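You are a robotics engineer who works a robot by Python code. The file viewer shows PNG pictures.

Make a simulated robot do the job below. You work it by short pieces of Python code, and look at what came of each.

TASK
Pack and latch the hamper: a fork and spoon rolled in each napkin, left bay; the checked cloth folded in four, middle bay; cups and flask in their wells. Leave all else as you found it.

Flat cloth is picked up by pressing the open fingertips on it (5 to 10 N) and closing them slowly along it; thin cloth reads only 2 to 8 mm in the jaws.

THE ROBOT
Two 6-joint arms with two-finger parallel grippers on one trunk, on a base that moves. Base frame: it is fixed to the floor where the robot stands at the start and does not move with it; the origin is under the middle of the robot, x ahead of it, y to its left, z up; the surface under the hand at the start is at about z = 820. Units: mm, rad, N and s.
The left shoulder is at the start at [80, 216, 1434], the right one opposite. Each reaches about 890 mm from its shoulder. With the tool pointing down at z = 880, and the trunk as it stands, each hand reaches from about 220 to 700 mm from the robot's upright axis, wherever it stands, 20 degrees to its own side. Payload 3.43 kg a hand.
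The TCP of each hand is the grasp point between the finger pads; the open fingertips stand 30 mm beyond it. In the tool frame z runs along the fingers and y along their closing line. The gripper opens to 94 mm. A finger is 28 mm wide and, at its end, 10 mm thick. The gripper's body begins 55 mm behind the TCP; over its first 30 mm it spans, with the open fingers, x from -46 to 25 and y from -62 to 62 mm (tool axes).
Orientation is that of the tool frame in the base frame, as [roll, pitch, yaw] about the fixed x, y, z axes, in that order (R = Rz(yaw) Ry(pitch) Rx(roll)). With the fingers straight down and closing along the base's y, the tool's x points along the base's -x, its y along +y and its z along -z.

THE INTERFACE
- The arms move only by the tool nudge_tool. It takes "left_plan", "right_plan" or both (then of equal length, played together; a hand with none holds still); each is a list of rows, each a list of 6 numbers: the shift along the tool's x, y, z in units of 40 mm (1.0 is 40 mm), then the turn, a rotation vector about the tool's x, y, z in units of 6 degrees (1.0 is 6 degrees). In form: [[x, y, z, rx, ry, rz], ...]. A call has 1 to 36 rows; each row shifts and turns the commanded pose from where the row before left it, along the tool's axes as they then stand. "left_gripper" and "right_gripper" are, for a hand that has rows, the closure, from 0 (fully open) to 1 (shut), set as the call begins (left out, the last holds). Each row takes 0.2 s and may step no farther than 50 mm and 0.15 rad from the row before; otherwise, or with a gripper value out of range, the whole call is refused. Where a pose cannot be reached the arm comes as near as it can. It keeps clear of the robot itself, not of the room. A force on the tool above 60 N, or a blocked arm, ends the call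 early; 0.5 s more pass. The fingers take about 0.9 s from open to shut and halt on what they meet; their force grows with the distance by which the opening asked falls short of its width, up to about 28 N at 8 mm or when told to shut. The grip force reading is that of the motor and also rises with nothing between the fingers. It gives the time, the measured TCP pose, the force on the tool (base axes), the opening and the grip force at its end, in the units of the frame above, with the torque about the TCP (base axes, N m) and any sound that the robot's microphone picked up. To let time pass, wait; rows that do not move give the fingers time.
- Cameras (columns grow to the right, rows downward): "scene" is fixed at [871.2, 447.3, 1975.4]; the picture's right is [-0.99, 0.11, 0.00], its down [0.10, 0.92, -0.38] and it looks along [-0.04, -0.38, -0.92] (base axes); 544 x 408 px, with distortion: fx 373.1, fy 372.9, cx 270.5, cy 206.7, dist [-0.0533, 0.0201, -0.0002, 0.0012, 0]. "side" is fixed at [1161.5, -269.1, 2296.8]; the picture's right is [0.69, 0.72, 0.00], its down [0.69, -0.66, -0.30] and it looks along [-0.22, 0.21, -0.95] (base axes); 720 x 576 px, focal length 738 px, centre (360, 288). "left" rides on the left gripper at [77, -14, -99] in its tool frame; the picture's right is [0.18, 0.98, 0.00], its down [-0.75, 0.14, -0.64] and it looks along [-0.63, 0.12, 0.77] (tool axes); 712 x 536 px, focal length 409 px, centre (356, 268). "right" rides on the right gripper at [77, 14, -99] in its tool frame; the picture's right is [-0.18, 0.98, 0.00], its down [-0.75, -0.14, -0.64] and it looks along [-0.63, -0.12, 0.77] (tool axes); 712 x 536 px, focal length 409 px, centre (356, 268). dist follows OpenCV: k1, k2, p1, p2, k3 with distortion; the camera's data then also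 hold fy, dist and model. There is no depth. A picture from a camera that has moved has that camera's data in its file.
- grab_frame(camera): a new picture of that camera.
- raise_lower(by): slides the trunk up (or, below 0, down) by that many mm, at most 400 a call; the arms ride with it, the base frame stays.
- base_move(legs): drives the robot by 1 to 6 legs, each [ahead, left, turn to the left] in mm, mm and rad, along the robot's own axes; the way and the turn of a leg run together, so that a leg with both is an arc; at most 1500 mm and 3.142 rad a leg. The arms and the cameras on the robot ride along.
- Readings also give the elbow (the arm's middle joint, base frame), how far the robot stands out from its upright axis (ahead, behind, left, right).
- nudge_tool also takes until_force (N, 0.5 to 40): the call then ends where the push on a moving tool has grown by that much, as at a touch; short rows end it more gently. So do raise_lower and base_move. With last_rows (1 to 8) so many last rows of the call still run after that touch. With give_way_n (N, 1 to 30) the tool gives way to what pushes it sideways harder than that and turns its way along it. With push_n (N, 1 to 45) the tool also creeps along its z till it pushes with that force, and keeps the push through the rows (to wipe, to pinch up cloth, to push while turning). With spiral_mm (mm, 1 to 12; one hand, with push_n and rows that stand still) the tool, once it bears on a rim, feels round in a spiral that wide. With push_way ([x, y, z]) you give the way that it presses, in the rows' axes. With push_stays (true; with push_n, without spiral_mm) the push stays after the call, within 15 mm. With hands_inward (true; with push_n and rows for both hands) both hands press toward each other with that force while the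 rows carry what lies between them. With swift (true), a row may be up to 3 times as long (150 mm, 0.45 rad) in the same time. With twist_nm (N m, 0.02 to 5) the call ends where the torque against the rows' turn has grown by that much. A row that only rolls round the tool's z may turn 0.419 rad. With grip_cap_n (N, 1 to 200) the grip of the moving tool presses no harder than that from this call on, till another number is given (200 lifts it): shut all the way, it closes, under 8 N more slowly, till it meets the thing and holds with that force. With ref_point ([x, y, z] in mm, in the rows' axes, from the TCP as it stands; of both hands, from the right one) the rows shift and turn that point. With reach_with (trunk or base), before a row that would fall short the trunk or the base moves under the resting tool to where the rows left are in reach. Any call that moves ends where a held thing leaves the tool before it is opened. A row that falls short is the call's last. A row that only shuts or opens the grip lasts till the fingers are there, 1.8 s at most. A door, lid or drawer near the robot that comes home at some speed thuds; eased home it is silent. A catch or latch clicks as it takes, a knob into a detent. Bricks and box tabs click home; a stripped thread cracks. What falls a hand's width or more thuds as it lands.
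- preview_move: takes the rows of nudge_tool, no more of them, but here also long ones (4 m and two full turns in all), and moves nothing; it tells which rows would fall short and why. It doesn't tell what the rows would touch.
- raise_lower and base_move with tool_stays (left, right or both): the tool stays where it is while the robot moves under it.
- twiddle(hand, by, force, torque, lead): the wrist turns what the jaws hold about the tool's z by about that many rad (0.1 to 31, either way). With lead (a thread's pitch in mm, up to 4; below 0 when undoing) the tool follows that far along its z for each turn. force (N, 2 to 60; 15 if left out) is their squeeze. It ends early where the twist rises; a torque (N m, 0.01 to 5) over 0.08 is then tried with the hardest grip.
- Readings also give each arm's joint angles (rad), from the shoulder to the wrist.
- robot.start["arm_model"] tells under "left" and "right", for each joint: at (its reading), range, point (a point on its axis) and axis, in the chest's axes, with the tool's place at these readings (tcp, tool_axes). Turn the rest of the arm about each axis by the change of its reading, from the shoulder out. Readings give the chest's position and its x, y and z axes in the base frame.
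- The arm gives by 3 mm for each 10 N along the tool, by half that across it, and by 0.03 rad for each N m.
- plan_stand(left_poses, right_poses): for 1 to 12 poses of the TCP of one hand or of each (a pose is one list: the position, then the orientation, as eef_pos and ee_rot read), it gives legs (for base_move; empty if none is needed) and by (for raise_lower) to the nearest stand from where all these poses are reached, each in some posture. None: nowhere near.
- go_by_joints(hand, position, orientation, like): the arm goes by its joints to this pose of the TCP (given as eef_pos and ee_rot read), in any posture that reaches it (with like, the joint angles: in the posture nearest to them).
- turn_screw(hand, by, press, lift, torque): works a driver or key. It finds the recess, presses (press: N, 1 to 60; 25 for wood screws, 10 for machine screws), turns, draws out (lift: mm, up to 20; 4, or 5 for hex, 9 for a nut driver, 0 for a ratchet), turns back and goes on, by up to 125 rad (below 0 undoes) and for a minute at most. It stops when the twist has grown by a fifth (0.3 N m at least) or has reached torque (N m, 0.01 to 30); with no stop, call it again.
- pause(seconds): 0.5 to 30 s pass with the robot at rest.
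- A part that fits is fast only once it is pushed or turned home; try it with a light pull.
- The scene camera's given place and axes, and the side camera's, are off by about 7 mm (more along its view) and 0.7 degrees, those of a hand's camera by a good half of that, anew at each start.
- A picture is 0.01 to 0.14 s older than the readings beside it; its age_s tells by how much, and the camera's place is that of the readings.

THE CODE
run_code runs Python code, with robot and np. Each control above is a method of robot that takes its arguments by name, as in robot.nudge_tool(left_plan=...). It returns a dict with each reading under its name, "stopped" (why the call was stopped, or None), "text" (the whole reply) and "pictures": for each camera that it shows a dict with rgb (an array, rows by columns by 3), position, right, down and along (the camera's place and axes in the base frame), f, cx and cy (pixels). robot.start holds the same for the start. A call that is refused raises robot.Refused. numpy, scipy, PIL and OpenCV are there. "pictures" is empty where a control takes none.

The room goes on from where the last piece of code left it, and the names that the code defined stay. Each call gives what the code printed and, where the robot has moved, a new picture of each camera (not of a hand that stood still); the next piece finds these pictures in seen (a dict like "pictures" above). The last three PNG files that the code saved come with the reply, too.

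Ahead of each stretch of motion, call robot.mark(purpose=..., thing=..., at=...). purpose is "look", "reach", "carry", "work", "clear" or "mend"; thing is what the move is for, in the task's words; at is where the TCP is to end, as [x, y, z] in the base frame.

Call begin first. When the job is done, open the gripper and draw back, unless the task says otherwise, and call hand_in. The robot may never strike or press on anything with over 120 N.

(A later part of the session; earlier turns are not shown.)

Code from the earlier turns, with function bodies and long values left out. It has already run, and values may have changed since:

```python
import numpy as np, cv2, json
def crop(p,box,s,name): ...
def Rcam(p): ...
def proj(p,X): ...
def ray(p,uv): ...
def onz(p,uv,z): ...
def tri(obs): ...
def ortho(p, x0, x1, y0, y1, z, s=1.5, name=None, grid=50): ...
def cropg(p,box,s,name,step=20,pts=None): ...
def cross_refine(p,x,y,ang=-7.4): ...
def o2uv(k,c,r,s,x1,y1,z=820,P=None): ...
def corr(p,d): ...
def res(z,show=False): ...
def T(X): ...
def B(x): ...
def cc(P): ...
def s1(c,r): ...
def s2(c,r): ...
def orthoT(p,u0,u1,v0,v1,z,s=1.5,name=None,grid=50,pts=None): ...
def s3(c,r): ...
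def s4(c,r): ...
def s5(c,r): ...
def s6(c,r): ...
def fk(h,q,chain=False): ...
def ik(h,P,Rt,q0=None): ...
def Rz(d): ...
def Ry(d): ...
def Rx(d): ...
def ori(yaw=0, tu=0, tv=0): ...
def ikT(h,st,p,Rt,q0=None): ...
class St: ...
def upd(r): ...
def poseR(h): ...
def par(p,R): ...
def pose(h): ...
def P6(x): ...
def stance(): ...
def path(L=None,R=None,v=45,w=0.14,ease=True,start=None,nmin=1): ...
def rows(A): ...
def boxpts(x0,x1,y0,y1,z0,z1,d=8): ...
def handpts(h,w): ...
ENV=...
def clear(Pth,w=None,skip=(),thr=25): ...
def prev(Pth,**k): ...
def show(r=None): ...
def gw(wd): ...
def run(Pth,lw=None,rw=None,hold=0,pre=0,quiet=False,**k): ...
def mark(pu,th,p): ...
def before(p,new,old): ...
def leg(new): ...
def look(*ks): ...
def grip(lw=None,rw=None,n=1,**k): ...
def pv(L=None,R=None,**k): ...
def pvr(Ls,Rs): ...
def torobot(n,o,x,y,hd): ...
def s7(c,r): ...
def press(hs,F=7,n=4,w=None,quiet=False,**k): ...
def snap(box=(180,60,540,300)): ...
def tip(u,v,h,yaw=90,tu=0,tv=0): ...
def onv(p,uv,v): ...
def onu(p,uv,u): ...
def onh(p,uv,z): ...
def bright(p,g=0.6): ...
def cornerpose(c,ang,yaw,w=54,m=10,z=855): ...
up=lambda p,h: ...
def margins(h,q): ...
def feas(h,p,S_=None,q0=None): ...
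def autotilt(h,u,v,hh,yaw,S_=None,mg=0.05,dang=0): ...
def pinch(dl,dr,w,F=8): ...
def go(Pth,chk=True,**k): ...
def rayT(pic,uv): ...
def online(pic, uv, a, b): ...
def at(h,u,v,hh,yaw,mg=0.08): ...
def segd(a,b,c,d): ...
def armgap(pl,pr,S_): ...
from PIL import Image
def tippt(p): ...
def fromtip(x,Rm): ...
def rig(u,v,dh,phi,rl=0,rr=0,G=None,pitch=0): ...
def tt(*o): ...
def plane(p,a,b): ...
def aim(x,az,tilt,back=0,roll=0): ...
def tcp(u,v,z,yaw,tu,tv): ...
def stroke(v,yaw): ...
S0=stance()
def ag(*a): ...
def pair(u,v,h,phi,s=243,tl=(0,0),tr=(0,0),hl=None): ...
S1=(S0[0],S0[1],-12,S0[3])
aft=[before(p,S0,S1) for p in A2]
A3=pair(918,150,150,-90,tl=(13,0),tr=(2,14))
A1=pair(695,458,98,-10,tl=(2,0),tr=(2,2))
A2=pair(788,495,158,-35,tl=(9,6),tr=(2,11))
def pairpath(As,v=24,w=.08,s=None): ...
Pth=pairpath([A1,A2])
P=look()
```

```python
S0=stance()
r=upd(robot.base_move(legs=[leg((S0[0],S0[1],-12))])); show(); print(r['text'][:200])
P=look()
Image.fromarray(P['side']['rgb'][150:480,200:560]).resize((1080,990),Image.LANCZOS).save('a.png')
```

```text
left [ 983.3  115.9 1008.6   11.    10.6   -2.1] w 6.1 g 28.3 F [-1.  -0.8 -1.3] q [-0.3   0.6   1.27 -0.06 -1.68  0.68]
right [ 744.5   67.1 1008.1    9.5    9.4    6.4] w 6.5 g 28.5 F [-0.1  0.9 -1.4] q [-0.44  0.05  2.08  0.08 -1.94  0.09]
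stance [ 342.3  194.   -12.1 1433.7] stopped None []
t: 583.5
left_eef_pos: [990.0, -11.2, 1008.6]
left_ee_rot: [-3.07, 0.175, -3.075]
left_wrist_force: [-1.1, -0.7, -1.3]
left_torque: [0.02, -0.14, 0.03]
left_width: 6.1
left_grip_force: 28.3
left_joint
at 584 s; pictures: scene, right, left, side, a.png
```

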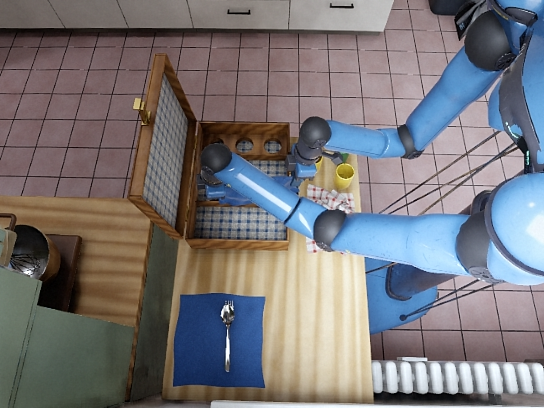

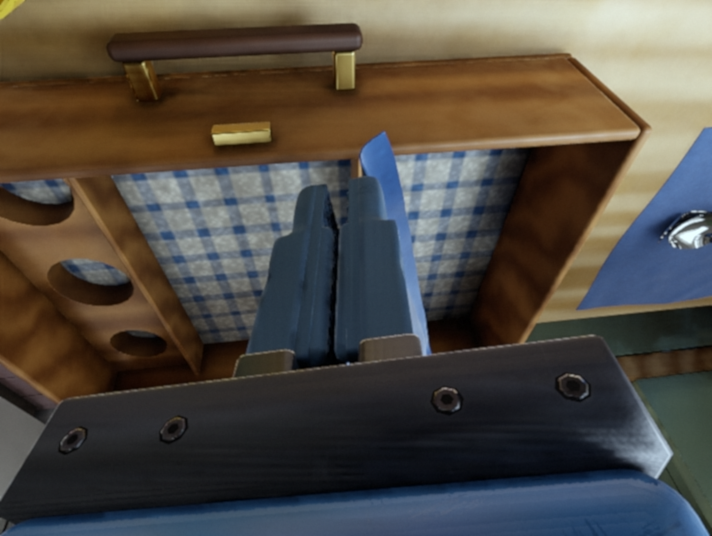

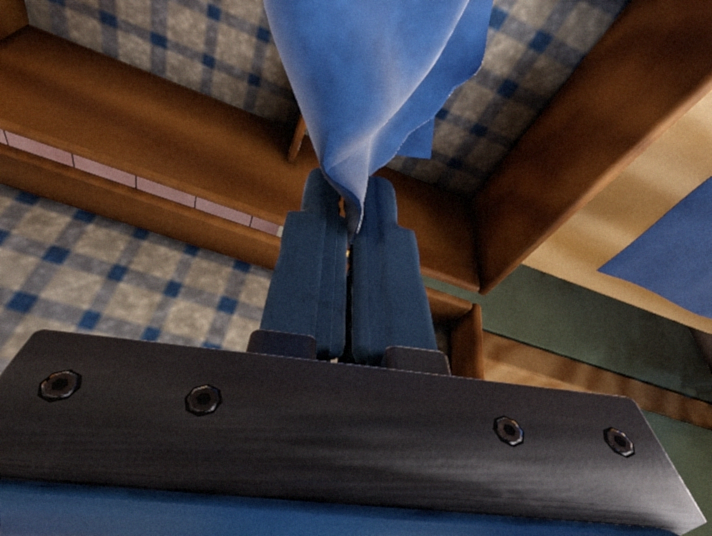

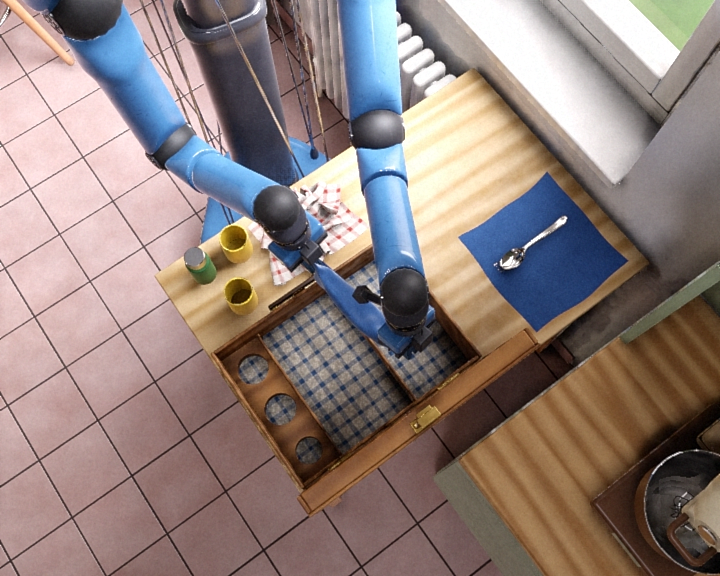

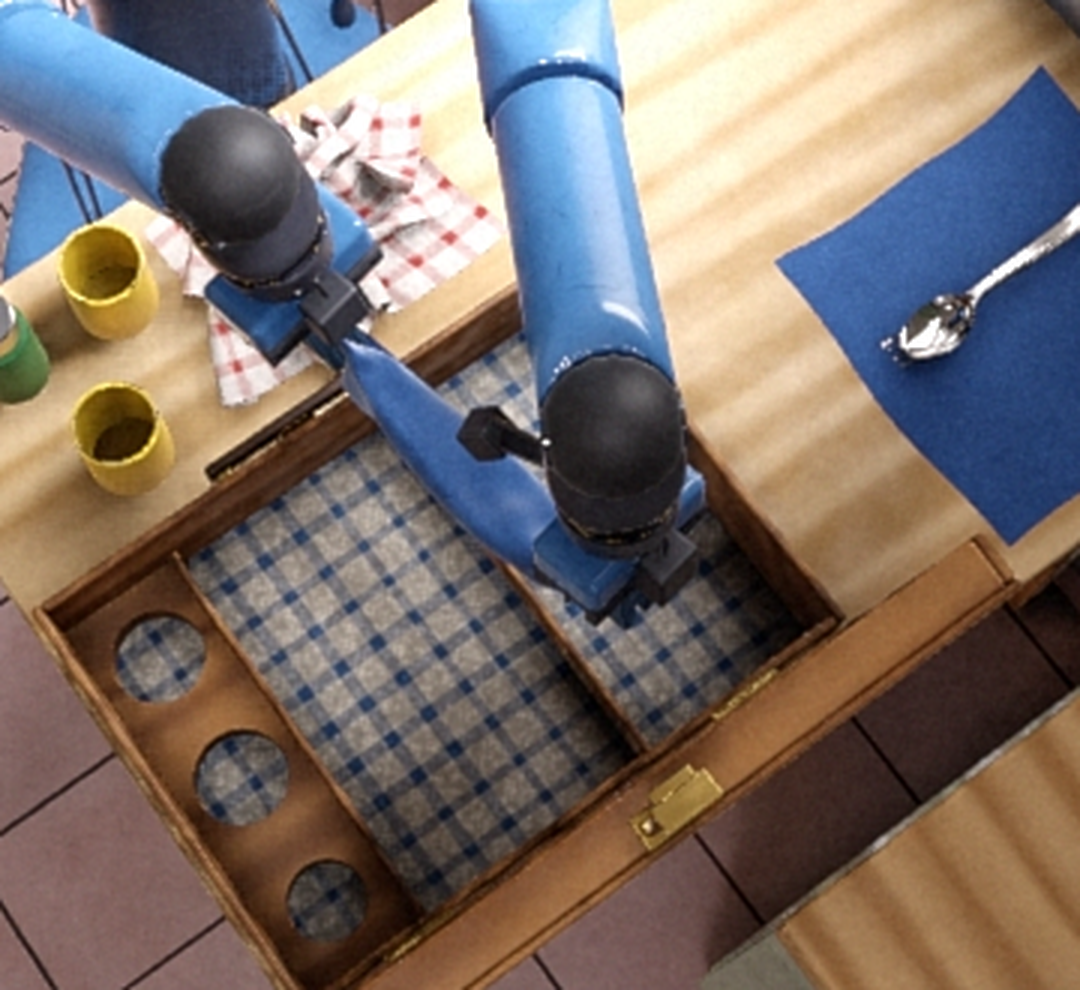

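```python
PH1=dict(P)
orthoT(P['right'],700,900,-60,260,921,3.5,'a.png',20)
orthoT(P['left'],960,1120,-20,280,921,3.5,'b.png',20)
orthoT(P['side'],720,1120,-200,280,921,2.2,'c.png',20)
```

```text
at 584 s; pictures: a.png, b.png, c.png
```

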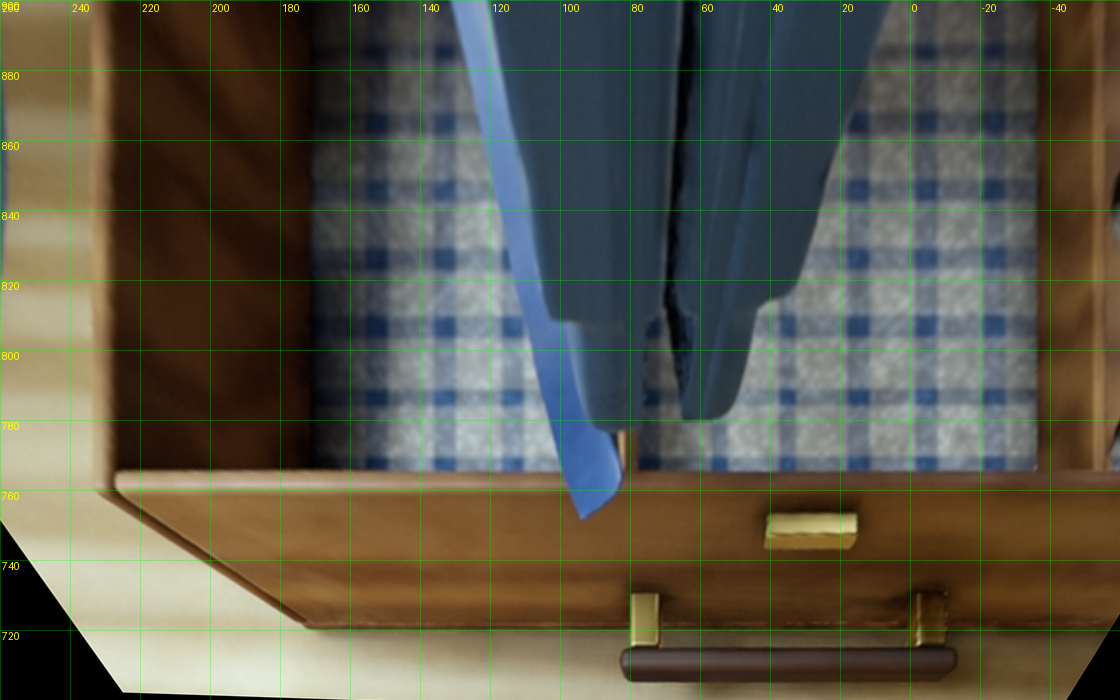

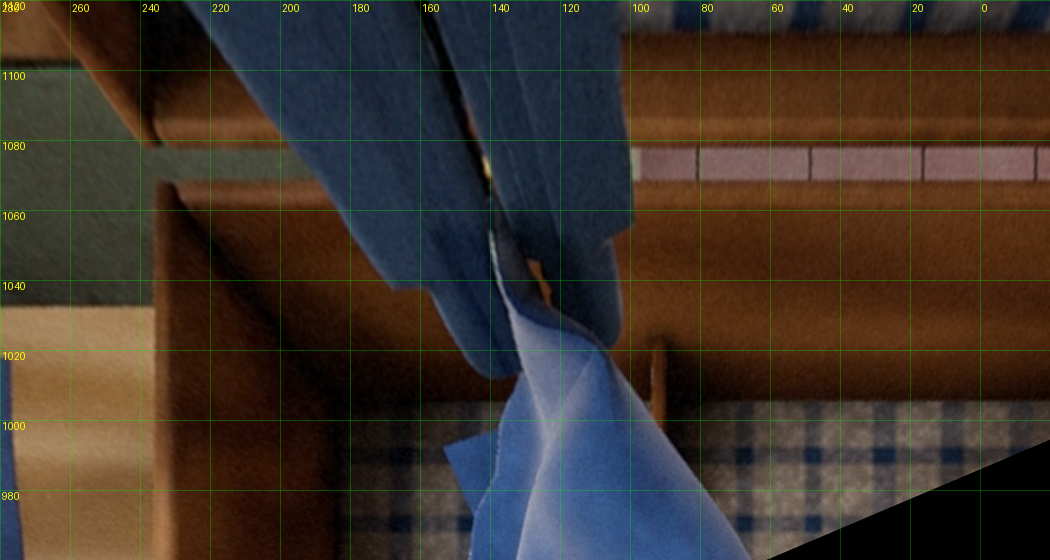

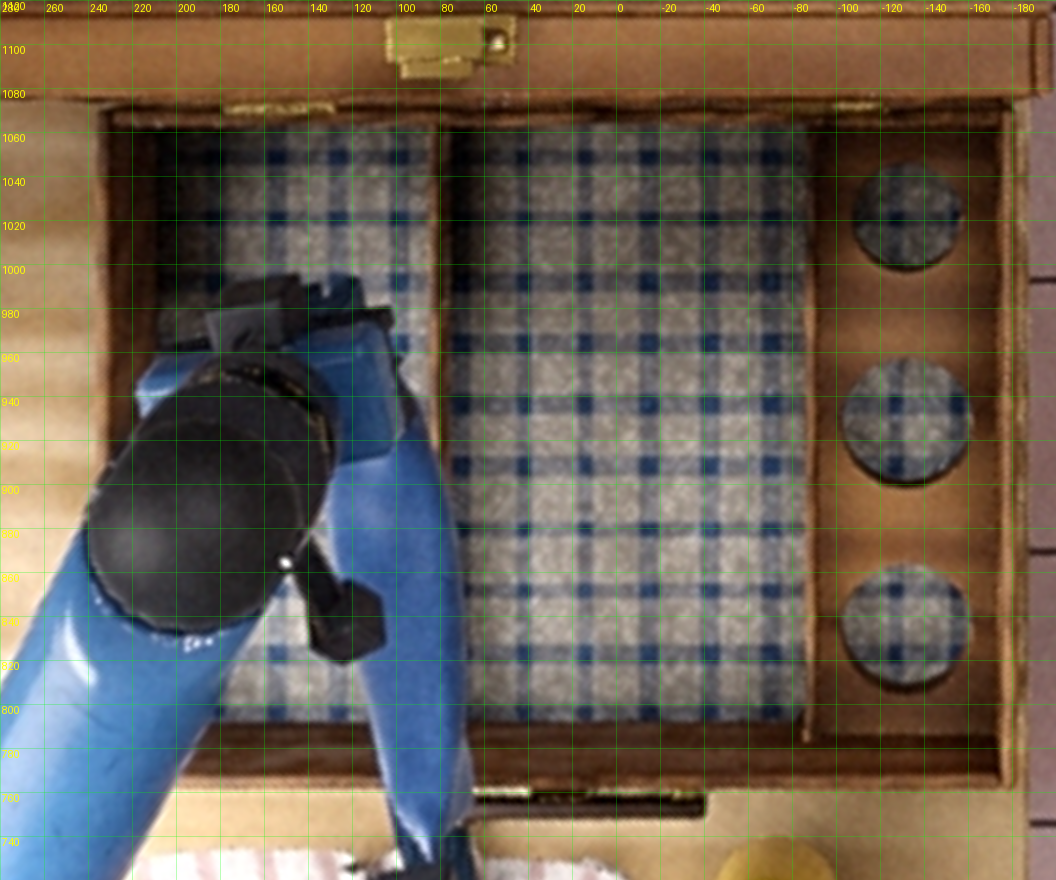

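```python
ENV['hamN']=(759,766.5,-182,236,820,921); ENV['hamF']=(1061,1070,-182,236,820,921); ENV['lid']=(1076,1135,-182,236,921,1235)
S1=stance()
B1=pair(912,128,140,-89,s=242,tl=(12,0),tr=(2,13)); B2=pair(917,136,95,-90,s=242,tl=(12,0),tr=(-1,13)); B3=pair(917,140,52,-90,s=242,tl=(12,0),tr=(-2,13))
B4=pair(917,170,33,-90,s=242,tl=(12,0),tr=(-2,13),hl=35); B5=pair(917,194,20,-90,s=242,tl=(12,0),tr=(-2,13),hl=27)
print([ag(*a,S1) for a in (B1,B2,B3,B4,B5)])
Pth=pairpath([B1,B2,B3],v=20); print(clear(Pth))
print(clear(path(L=[B4[0],B5[0]],R=[B4[1],B5[1]],start={'left':B3[0],'right':B3[1]},v=15)))
r=go(Pth)
P=look()
Image.fromarray(P['side']['rgb'][150:480,200:560]).resize((1080,990),Image.LANCZOS).save('a.png')
```

```text
[(132.0, 0.0, 0.0, 0.47, 0.1, -0.47, 0.47), (127.0, 0.0, 0.0, 0.62, 0.2, -0.48, 0.46), (130.0, 0.0, 0.0, 0.62, 0.32, -0.48, 0.47), (124.0, 0.0, 0.0, 0.65, 0.4, -0.55, 0.42), (120.0, 0.0, 0.0, 0.69, 0.47, -0.6, 0.38)]
{('left', 'body', 'lid'): (9, 10), ('left', 'wrist', 'lid'): (22, 7), ('left', 'finger', 'hamF'): (12, 7), ('right', 'finger', 'hamN'): (16, 9), ('right', 'body', 'hamN'): (23, 10)}
{('left', 'finger', 'hamF'): (12, 0), ('left', 'body', 'lid'): (9, 6), ('left', 'wrist', 'lid'): (22, 0), ('right', 'finger', 'hamN'): (16, 0), ('right', 'body', 'hamN'): (7, 6), ('left', 'body', 'hamL'): (5, 6), ('left', 'body', 'hamF'): (18, 6), ('left', 'finger', 'hamL'): (13, 6), ('right', 'finger', 'table'): (17, 6), ('right', 'finger', 'hamL'): (18, 6), ('right', 'body', 'hamL'): (14, 6)}
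left [1032.2  140.9  902.8   -0.1   12.1    0. ] w 6.1 g 27.6 F [-0.7 -0.5  0.3] q [-0.23  0.74  0.66 -0.09 -1.22  0.47]
right [796.9 134.3 902.4   0.2  -1.9  13. ] w 6.5 g 27.8 F [1.6 1.6 2. ] q [-0.48  0.25  1.47  0.23 -1.69  0.31]
stance [ 342.7  195.2  -11.9 1433.7] stopped None []
at 587 s; pictures: scene, right, left, side, a.png
```

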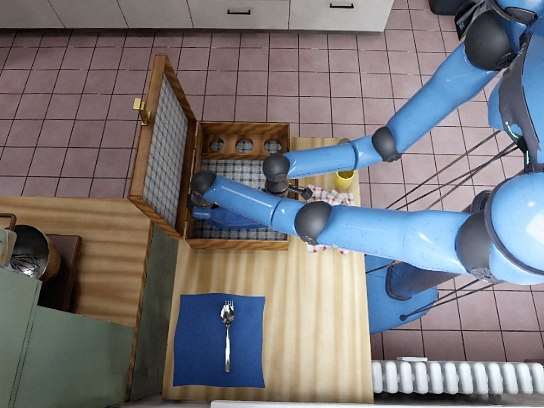

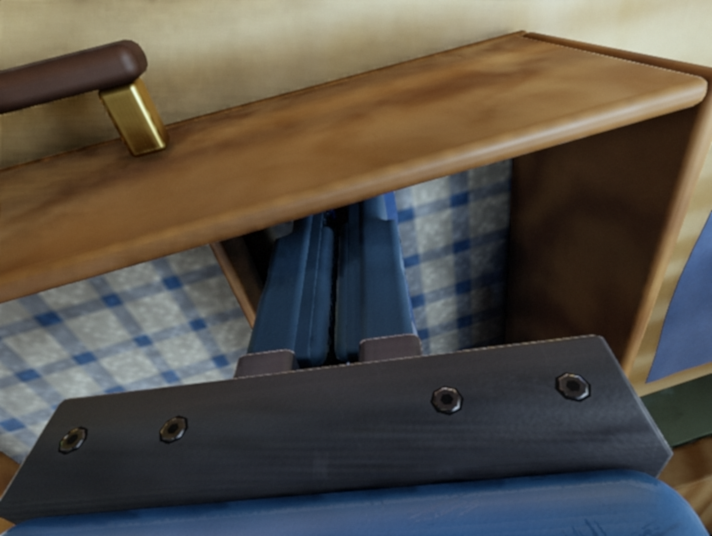

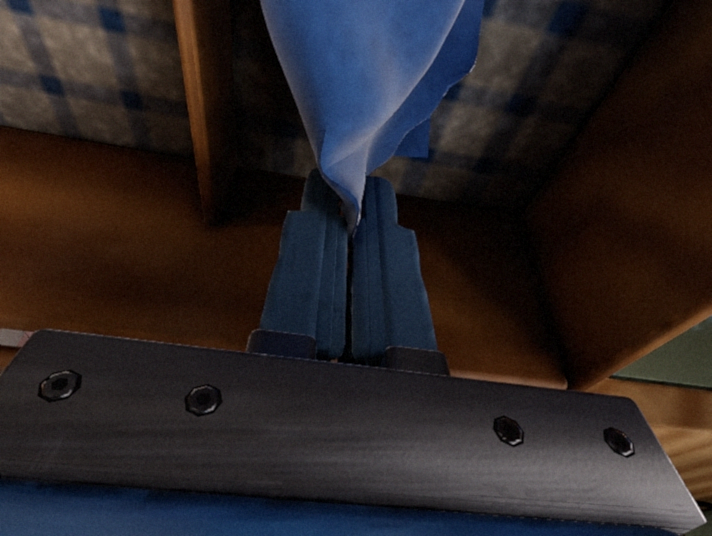

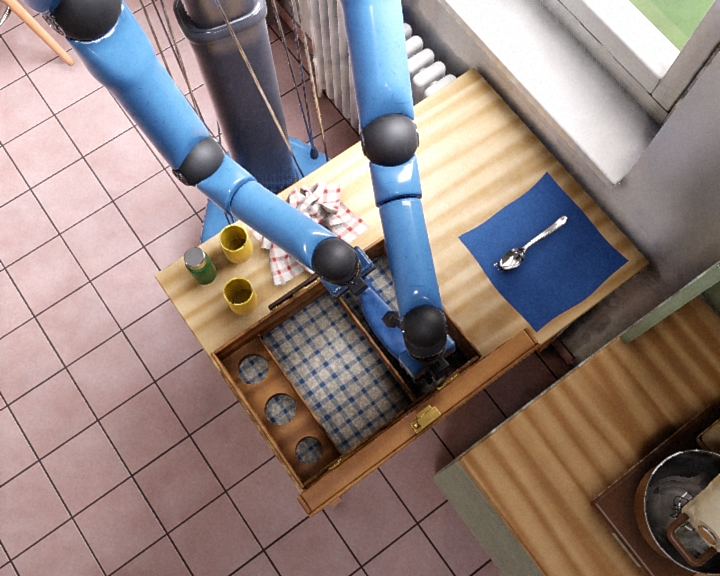

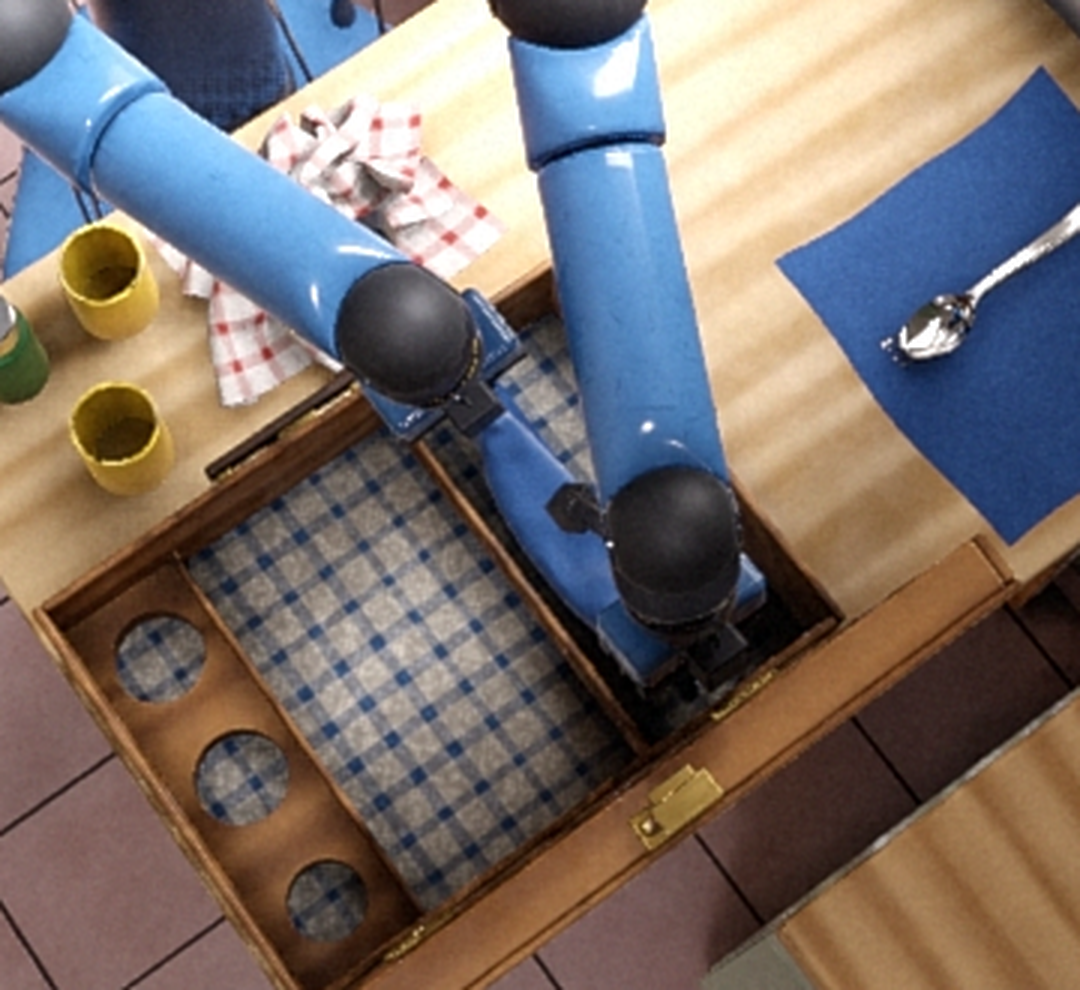

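```python
B4=pair(917,152,36,-90,s=242,tl=(12,0),tr=(-2,13),hl=37); B45=pair(917,172,27,-90,s=242,tl=(12,0),tr=(-2,13),hl=30); B5=pair(917,192,20,-90,s=243,tl=(12,0),tr=(-2,13),hl=27)
Pth=pairpath([B4,B45,B5],v=10); print(clear(Pth))
r=go(Pth,hold=1)
P=look()
Image.fromarray(P['side']['rgb'][150:480,200:560]).resize((1080,990),Image.LANCZOS).save('a.png')
b_=bright(P['left'],0.6); Image.fromarray(b_['rgb'] if isinstance(b_,dict) else b_).save('b.png')
```

```text
{('left', 'finger', 'hamF'): (12, 8), ('left', 'body', 'lid'): (8, 0), ('left', 'wrist', 'lid'): (22, 8), ('right', 'finger', 'hamN'): (16, 8), ('right', 'body', 'hamN'): (6, 5), ('left', 'body', 'hamL'): (5, 8), ('left', 'body', 'hamF'): (18, 8), ('right', 'finger', 'table'): (17, 8), ('right', 'body', 'hamL'): (14, 8), ('left', 'finger', 'hamL'): (15, 8), ('right', 'finger', 'hamL'): (20, 8)}
left [1031.8  191.3  878.    -0.1   12.     0. ] w 6.1 g 28.2 F [-0.7 -1.  -0.6] q [-0.15  0.67  0.72 -0.08 -1.19  0.38]
right [797.  185.2 870.2  -0.4  -1.9  13. ] w 6.5 g 28.1 F [1.  0.4 1.2] q [-0.59  0.3   1.3   0.22 -1.54  0.39]
stance [ 342.4  194.9  -11.9 1433.7] stopped None []
at 589 s; pictures: scene, right, left, side, a.png, b.png
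```

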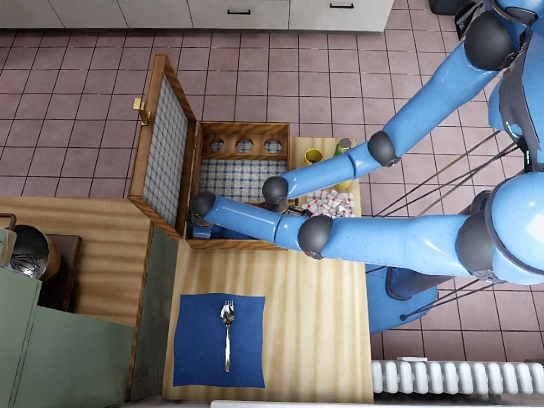

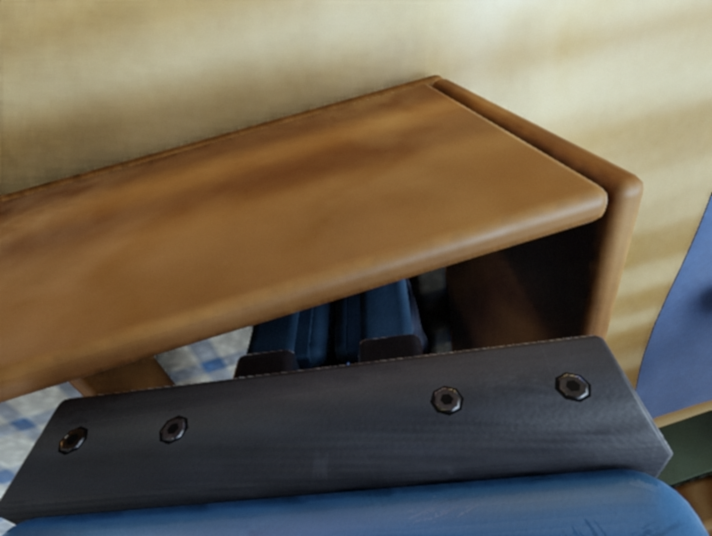

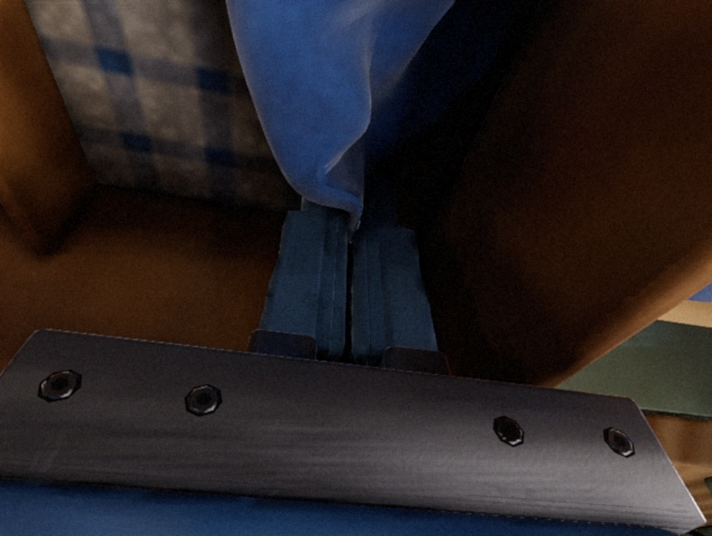

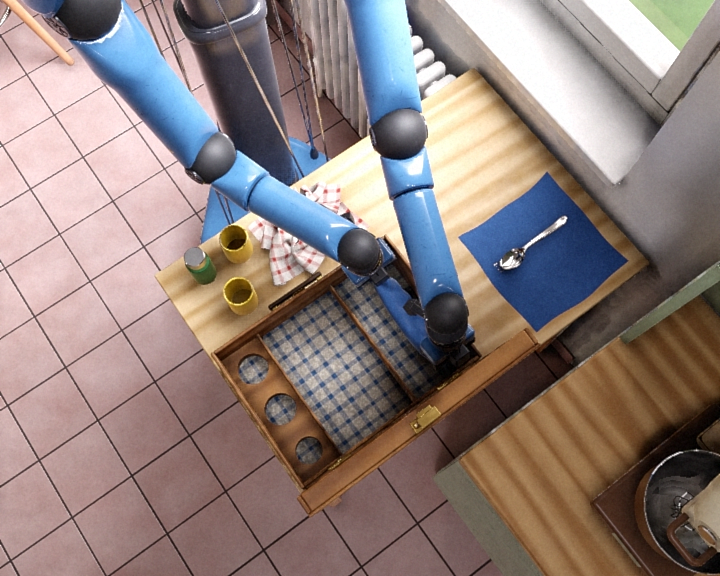

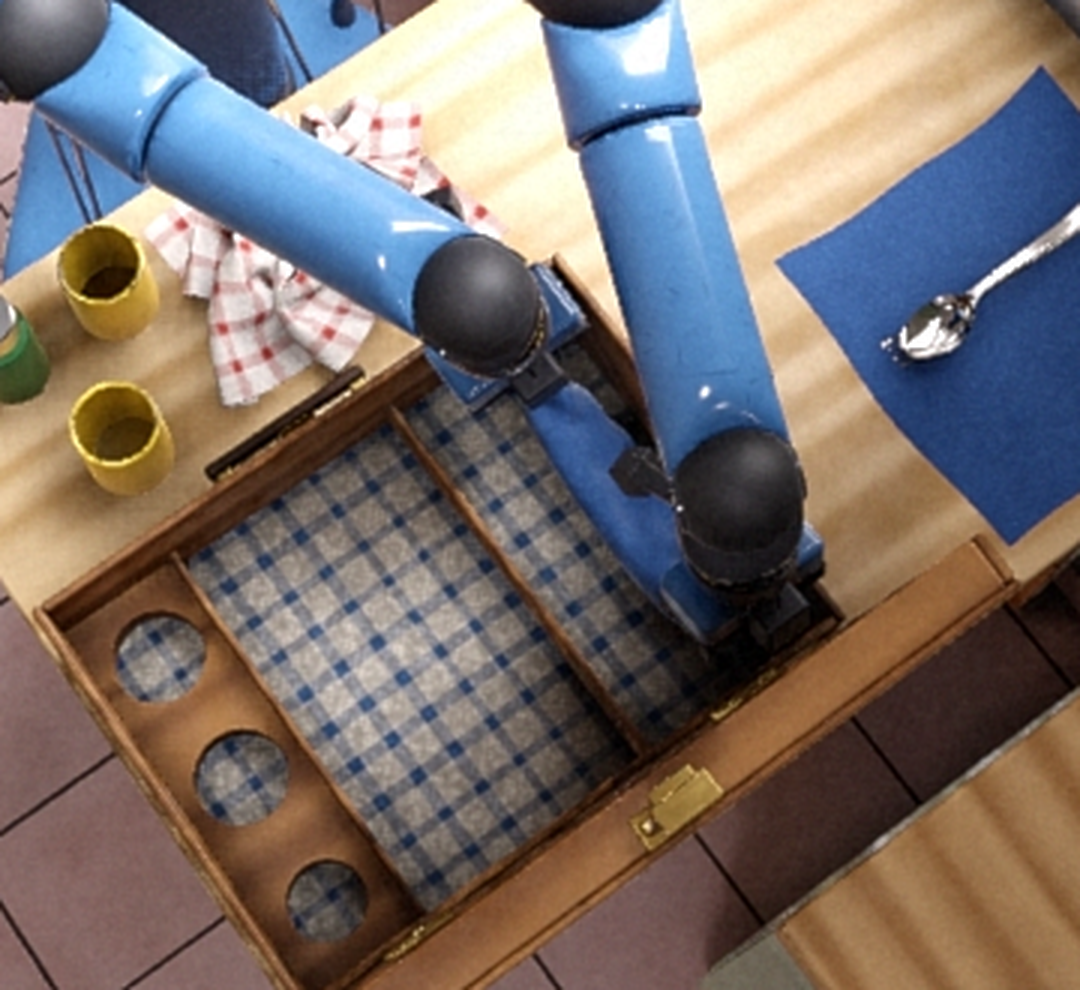

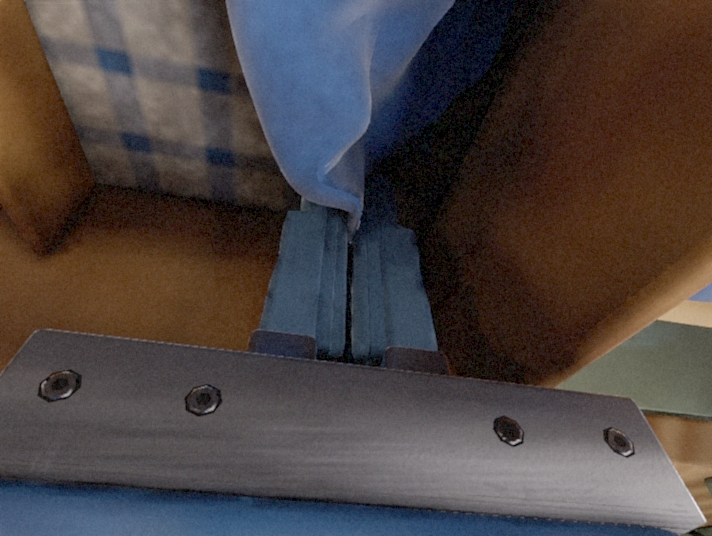

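```python
mark('clear','napkin roll 1',tip(917,200,135))
C1=pair(917,191,45,-90,s=246,tl=(12,0),tr=(-2,13),hl=52); C2=(tip(1015,215,135,0,10,0),tip(790,185,132,0,4,12))
C15=pair(916,192,90,-90,s=243,tl=(12,0),tr=(0,13),hl=95)
Pth=path(L=[C1[0],C15[0],C2[0]],R=[C1[1],C15[1],C2[1]],v=24); print(clear(Pth,w={'left':22,'right':22}), ag(*C2,stance()))
r=go(Pth,lw=22,rw=22,pre=3)
P=look()
Image.fromarray(P['side']['rgb'][150:480,200:560]).resize((1080,990),Image.LANCZOS).save('a.png')
b_=bright(P['left'],0.6); Image.fromarray(b_['rgb'] if isinstance(b_,dict) else b_).save('b.png')
```

```text
{('left', 'finger', 'hamL'): (8, 3), ('left', 'finger', 'hamF'): (10, 2), ('left', 'body', 'hamL'): (6, 0), ('left', 'body', 'hamF'): (19, 0), ('left', 'body', 'lid'): (7, 2), ('left', 'wrist', 'lid'): (20, 2), ('right', 'finger', 'table'): (15, 0), ('right', 'finger', 'hamL'): (12, 0), ('right', 'finger', 'hamN'): (14, 3), ('right', 'body', 'hamL'): (14, 0), ('right', 'body', 'hamN'): (6, 1)} (128.0, 0.0, 0.0, 0.35, 0.18, -0.61, 0.32)
left [1010.3  216.1  985.2   -0.1   10.1   -0.2] w 22.0 g 0.1 F [-0.5  0.3 -0.1] q [-0.12  0.55  1.27 -0.05 -1.66  0.32]
right [788.1 179.2 982.2   0.1   3.6  11.9] w 22.3 g 0.0 F [ 0.7  2.9 -1.2] q [-0.61  0.26  1.72  0.17 -1.83  0.45]
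stance [ 342.7  195.3  -11.9 1433.7] stopped None []
at 592 s; pictures: scene, right, left, side, a.png, b.png
```

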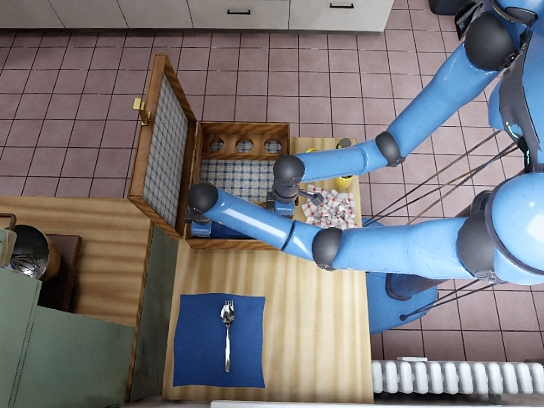

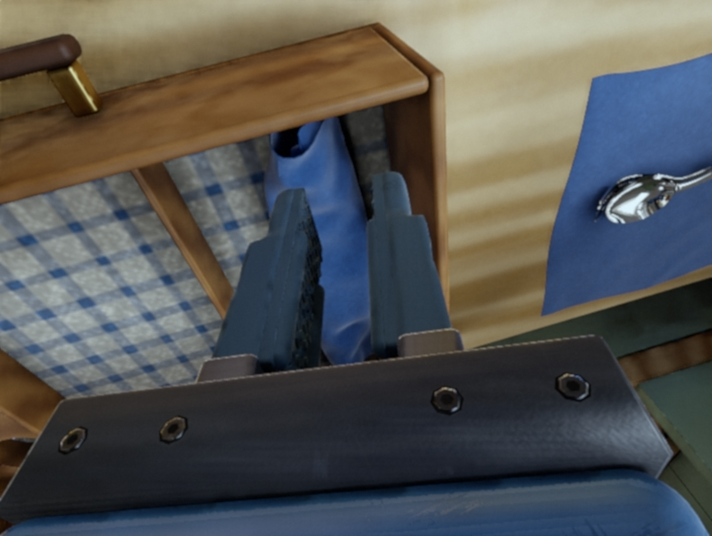

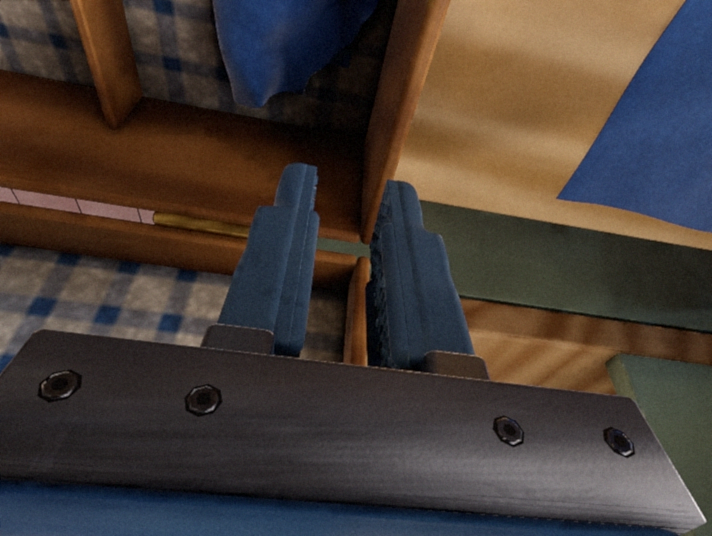

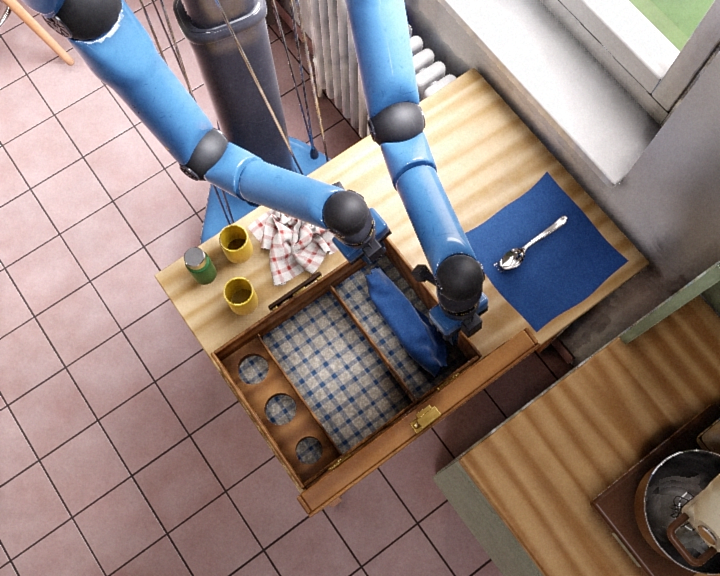

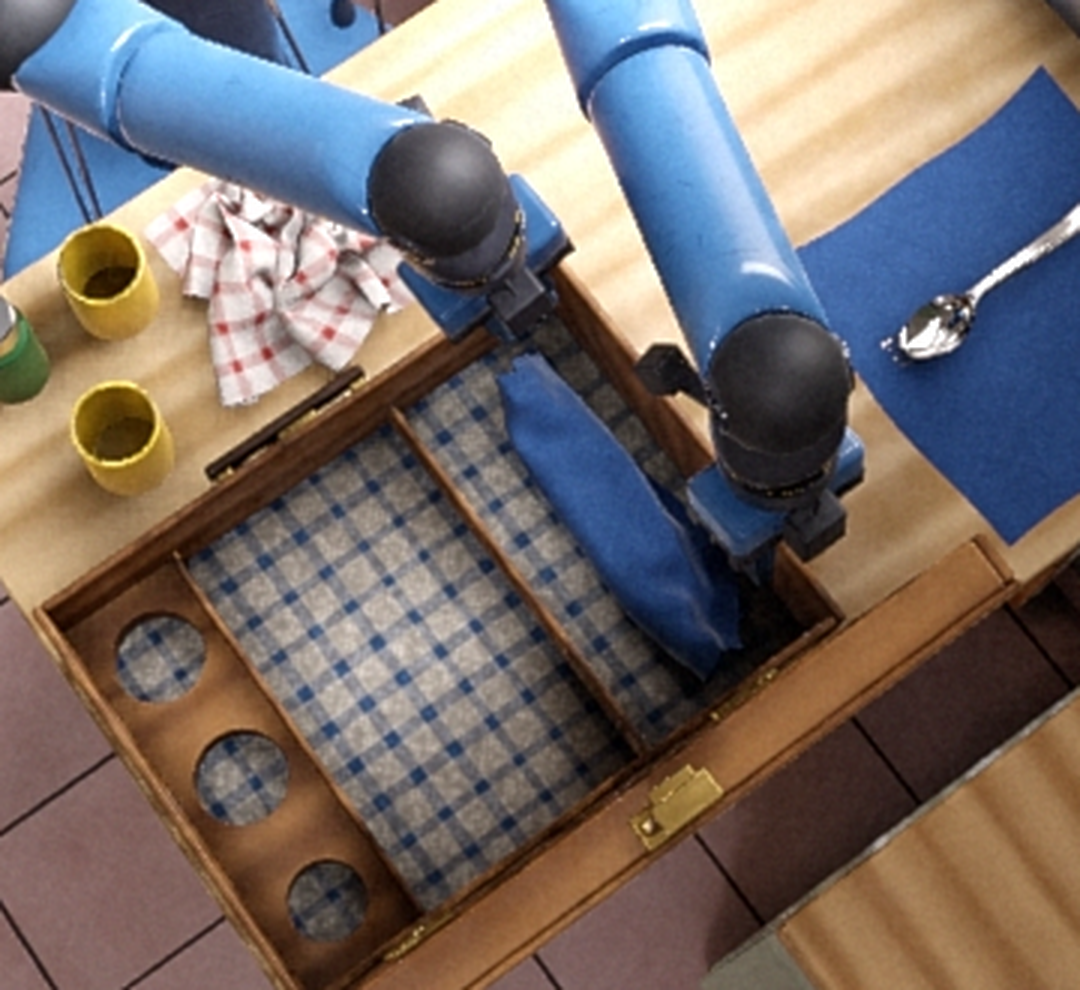

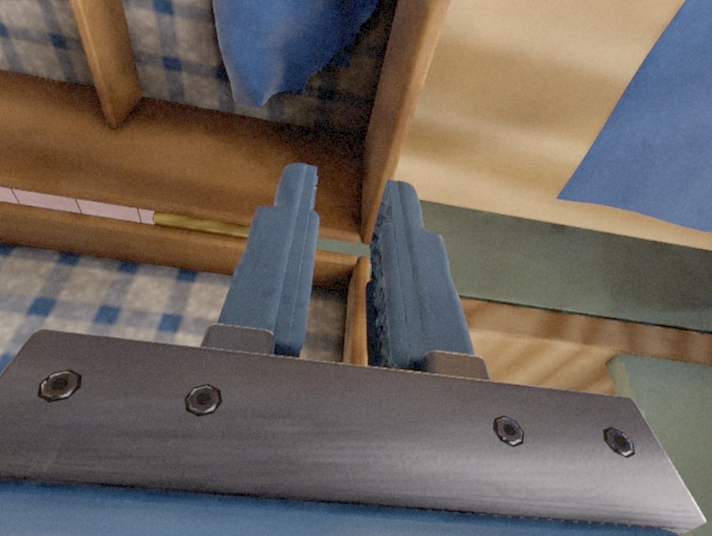

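```python
orthoT(P['side'],760,1080,70,250,842,3.4,'a.png',20)
orthoT(P['side'],800,1110,360,660,828,3.4,'b.png',20)
orthoT(P['scene'],800,1110,360,660,828,3.4,'c.png',20)
```

```text
at 592 s; pictures: a.png, b.png, c.png
```

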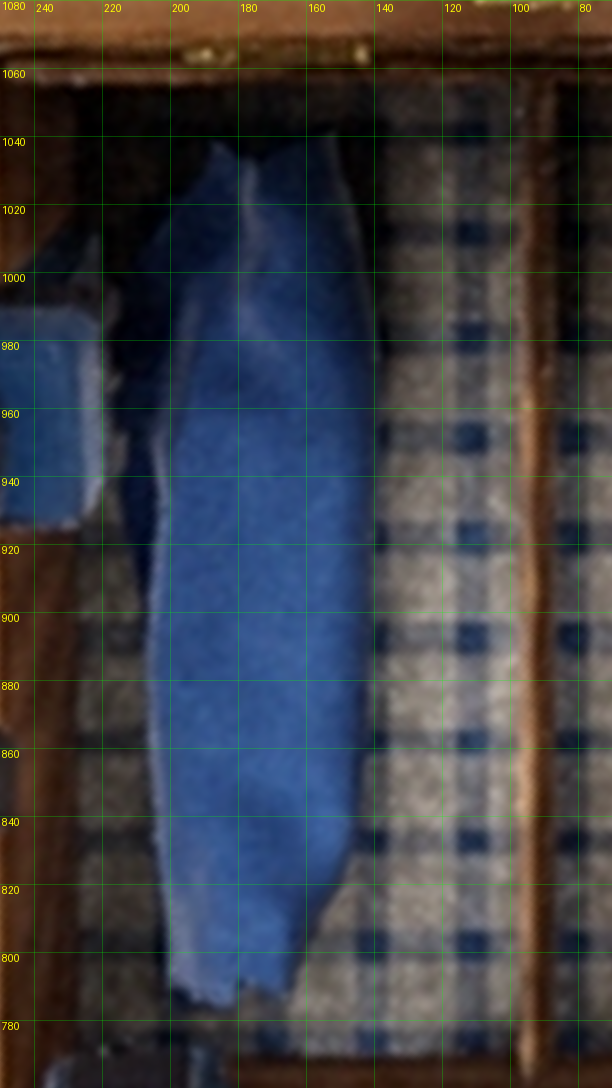

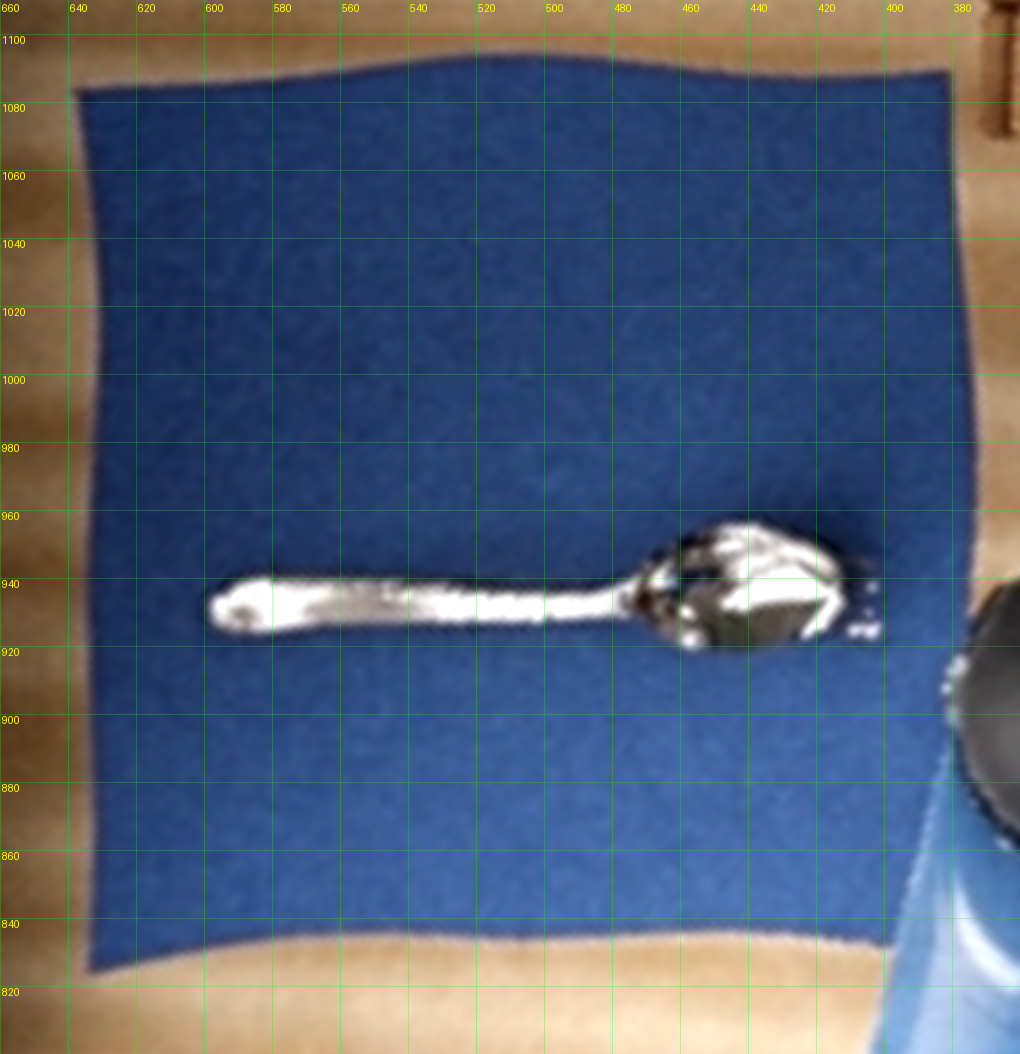

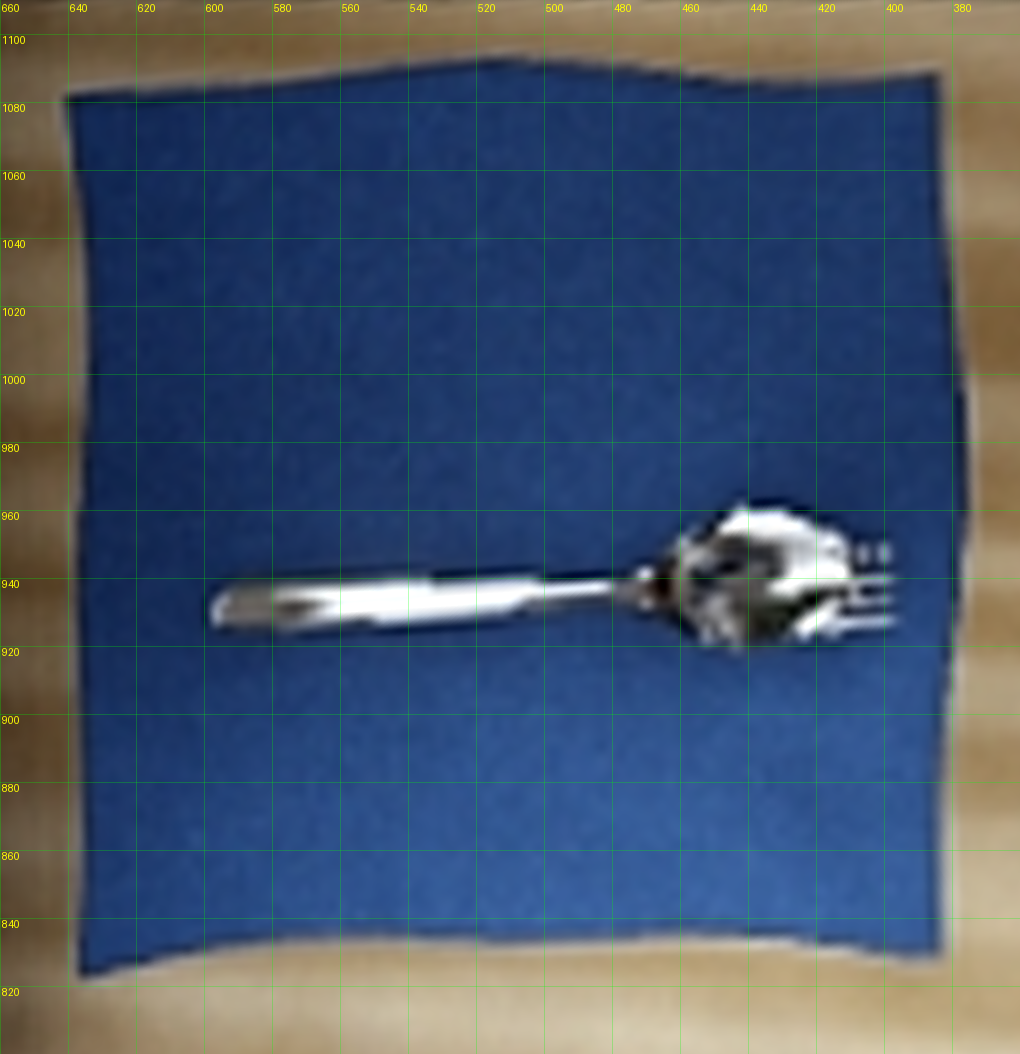

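```python
mark('reach','fork and spoon on napkin 2',tip(934,500,4))
Pth=path(L=[tip(975,350,120,40,5,0),tip(940,480,60,85),tip(934,500,32,90)],v=45); print(clear(Pth,w={'left':30}))
r=go(Pth,lw=30)
P=look()
orthoT(P['left'],890,980,420,620,833,6,'a.png',10)
```

```text
{}
left [932.3 499.5 883.4  90.2  -0.3   0.2] w 30.2 g 0.0 F [-1.1 -0.6  1.9] q [ 0.44  0.36  1.27 -0.   -1.63  1.34]
right [788.2 179.1 982.    0.1   3.6  11.9] w 22.3 g 0.1 F [ 0.7  2.7 -1.1] q [-0.61  0.26  1.72  0.17 -1.83  0.45]
stance [ 342.6  195.2  -11.9 1433.7] stopped None []
at 595 s; pictures: scene, left, side, a.png
```

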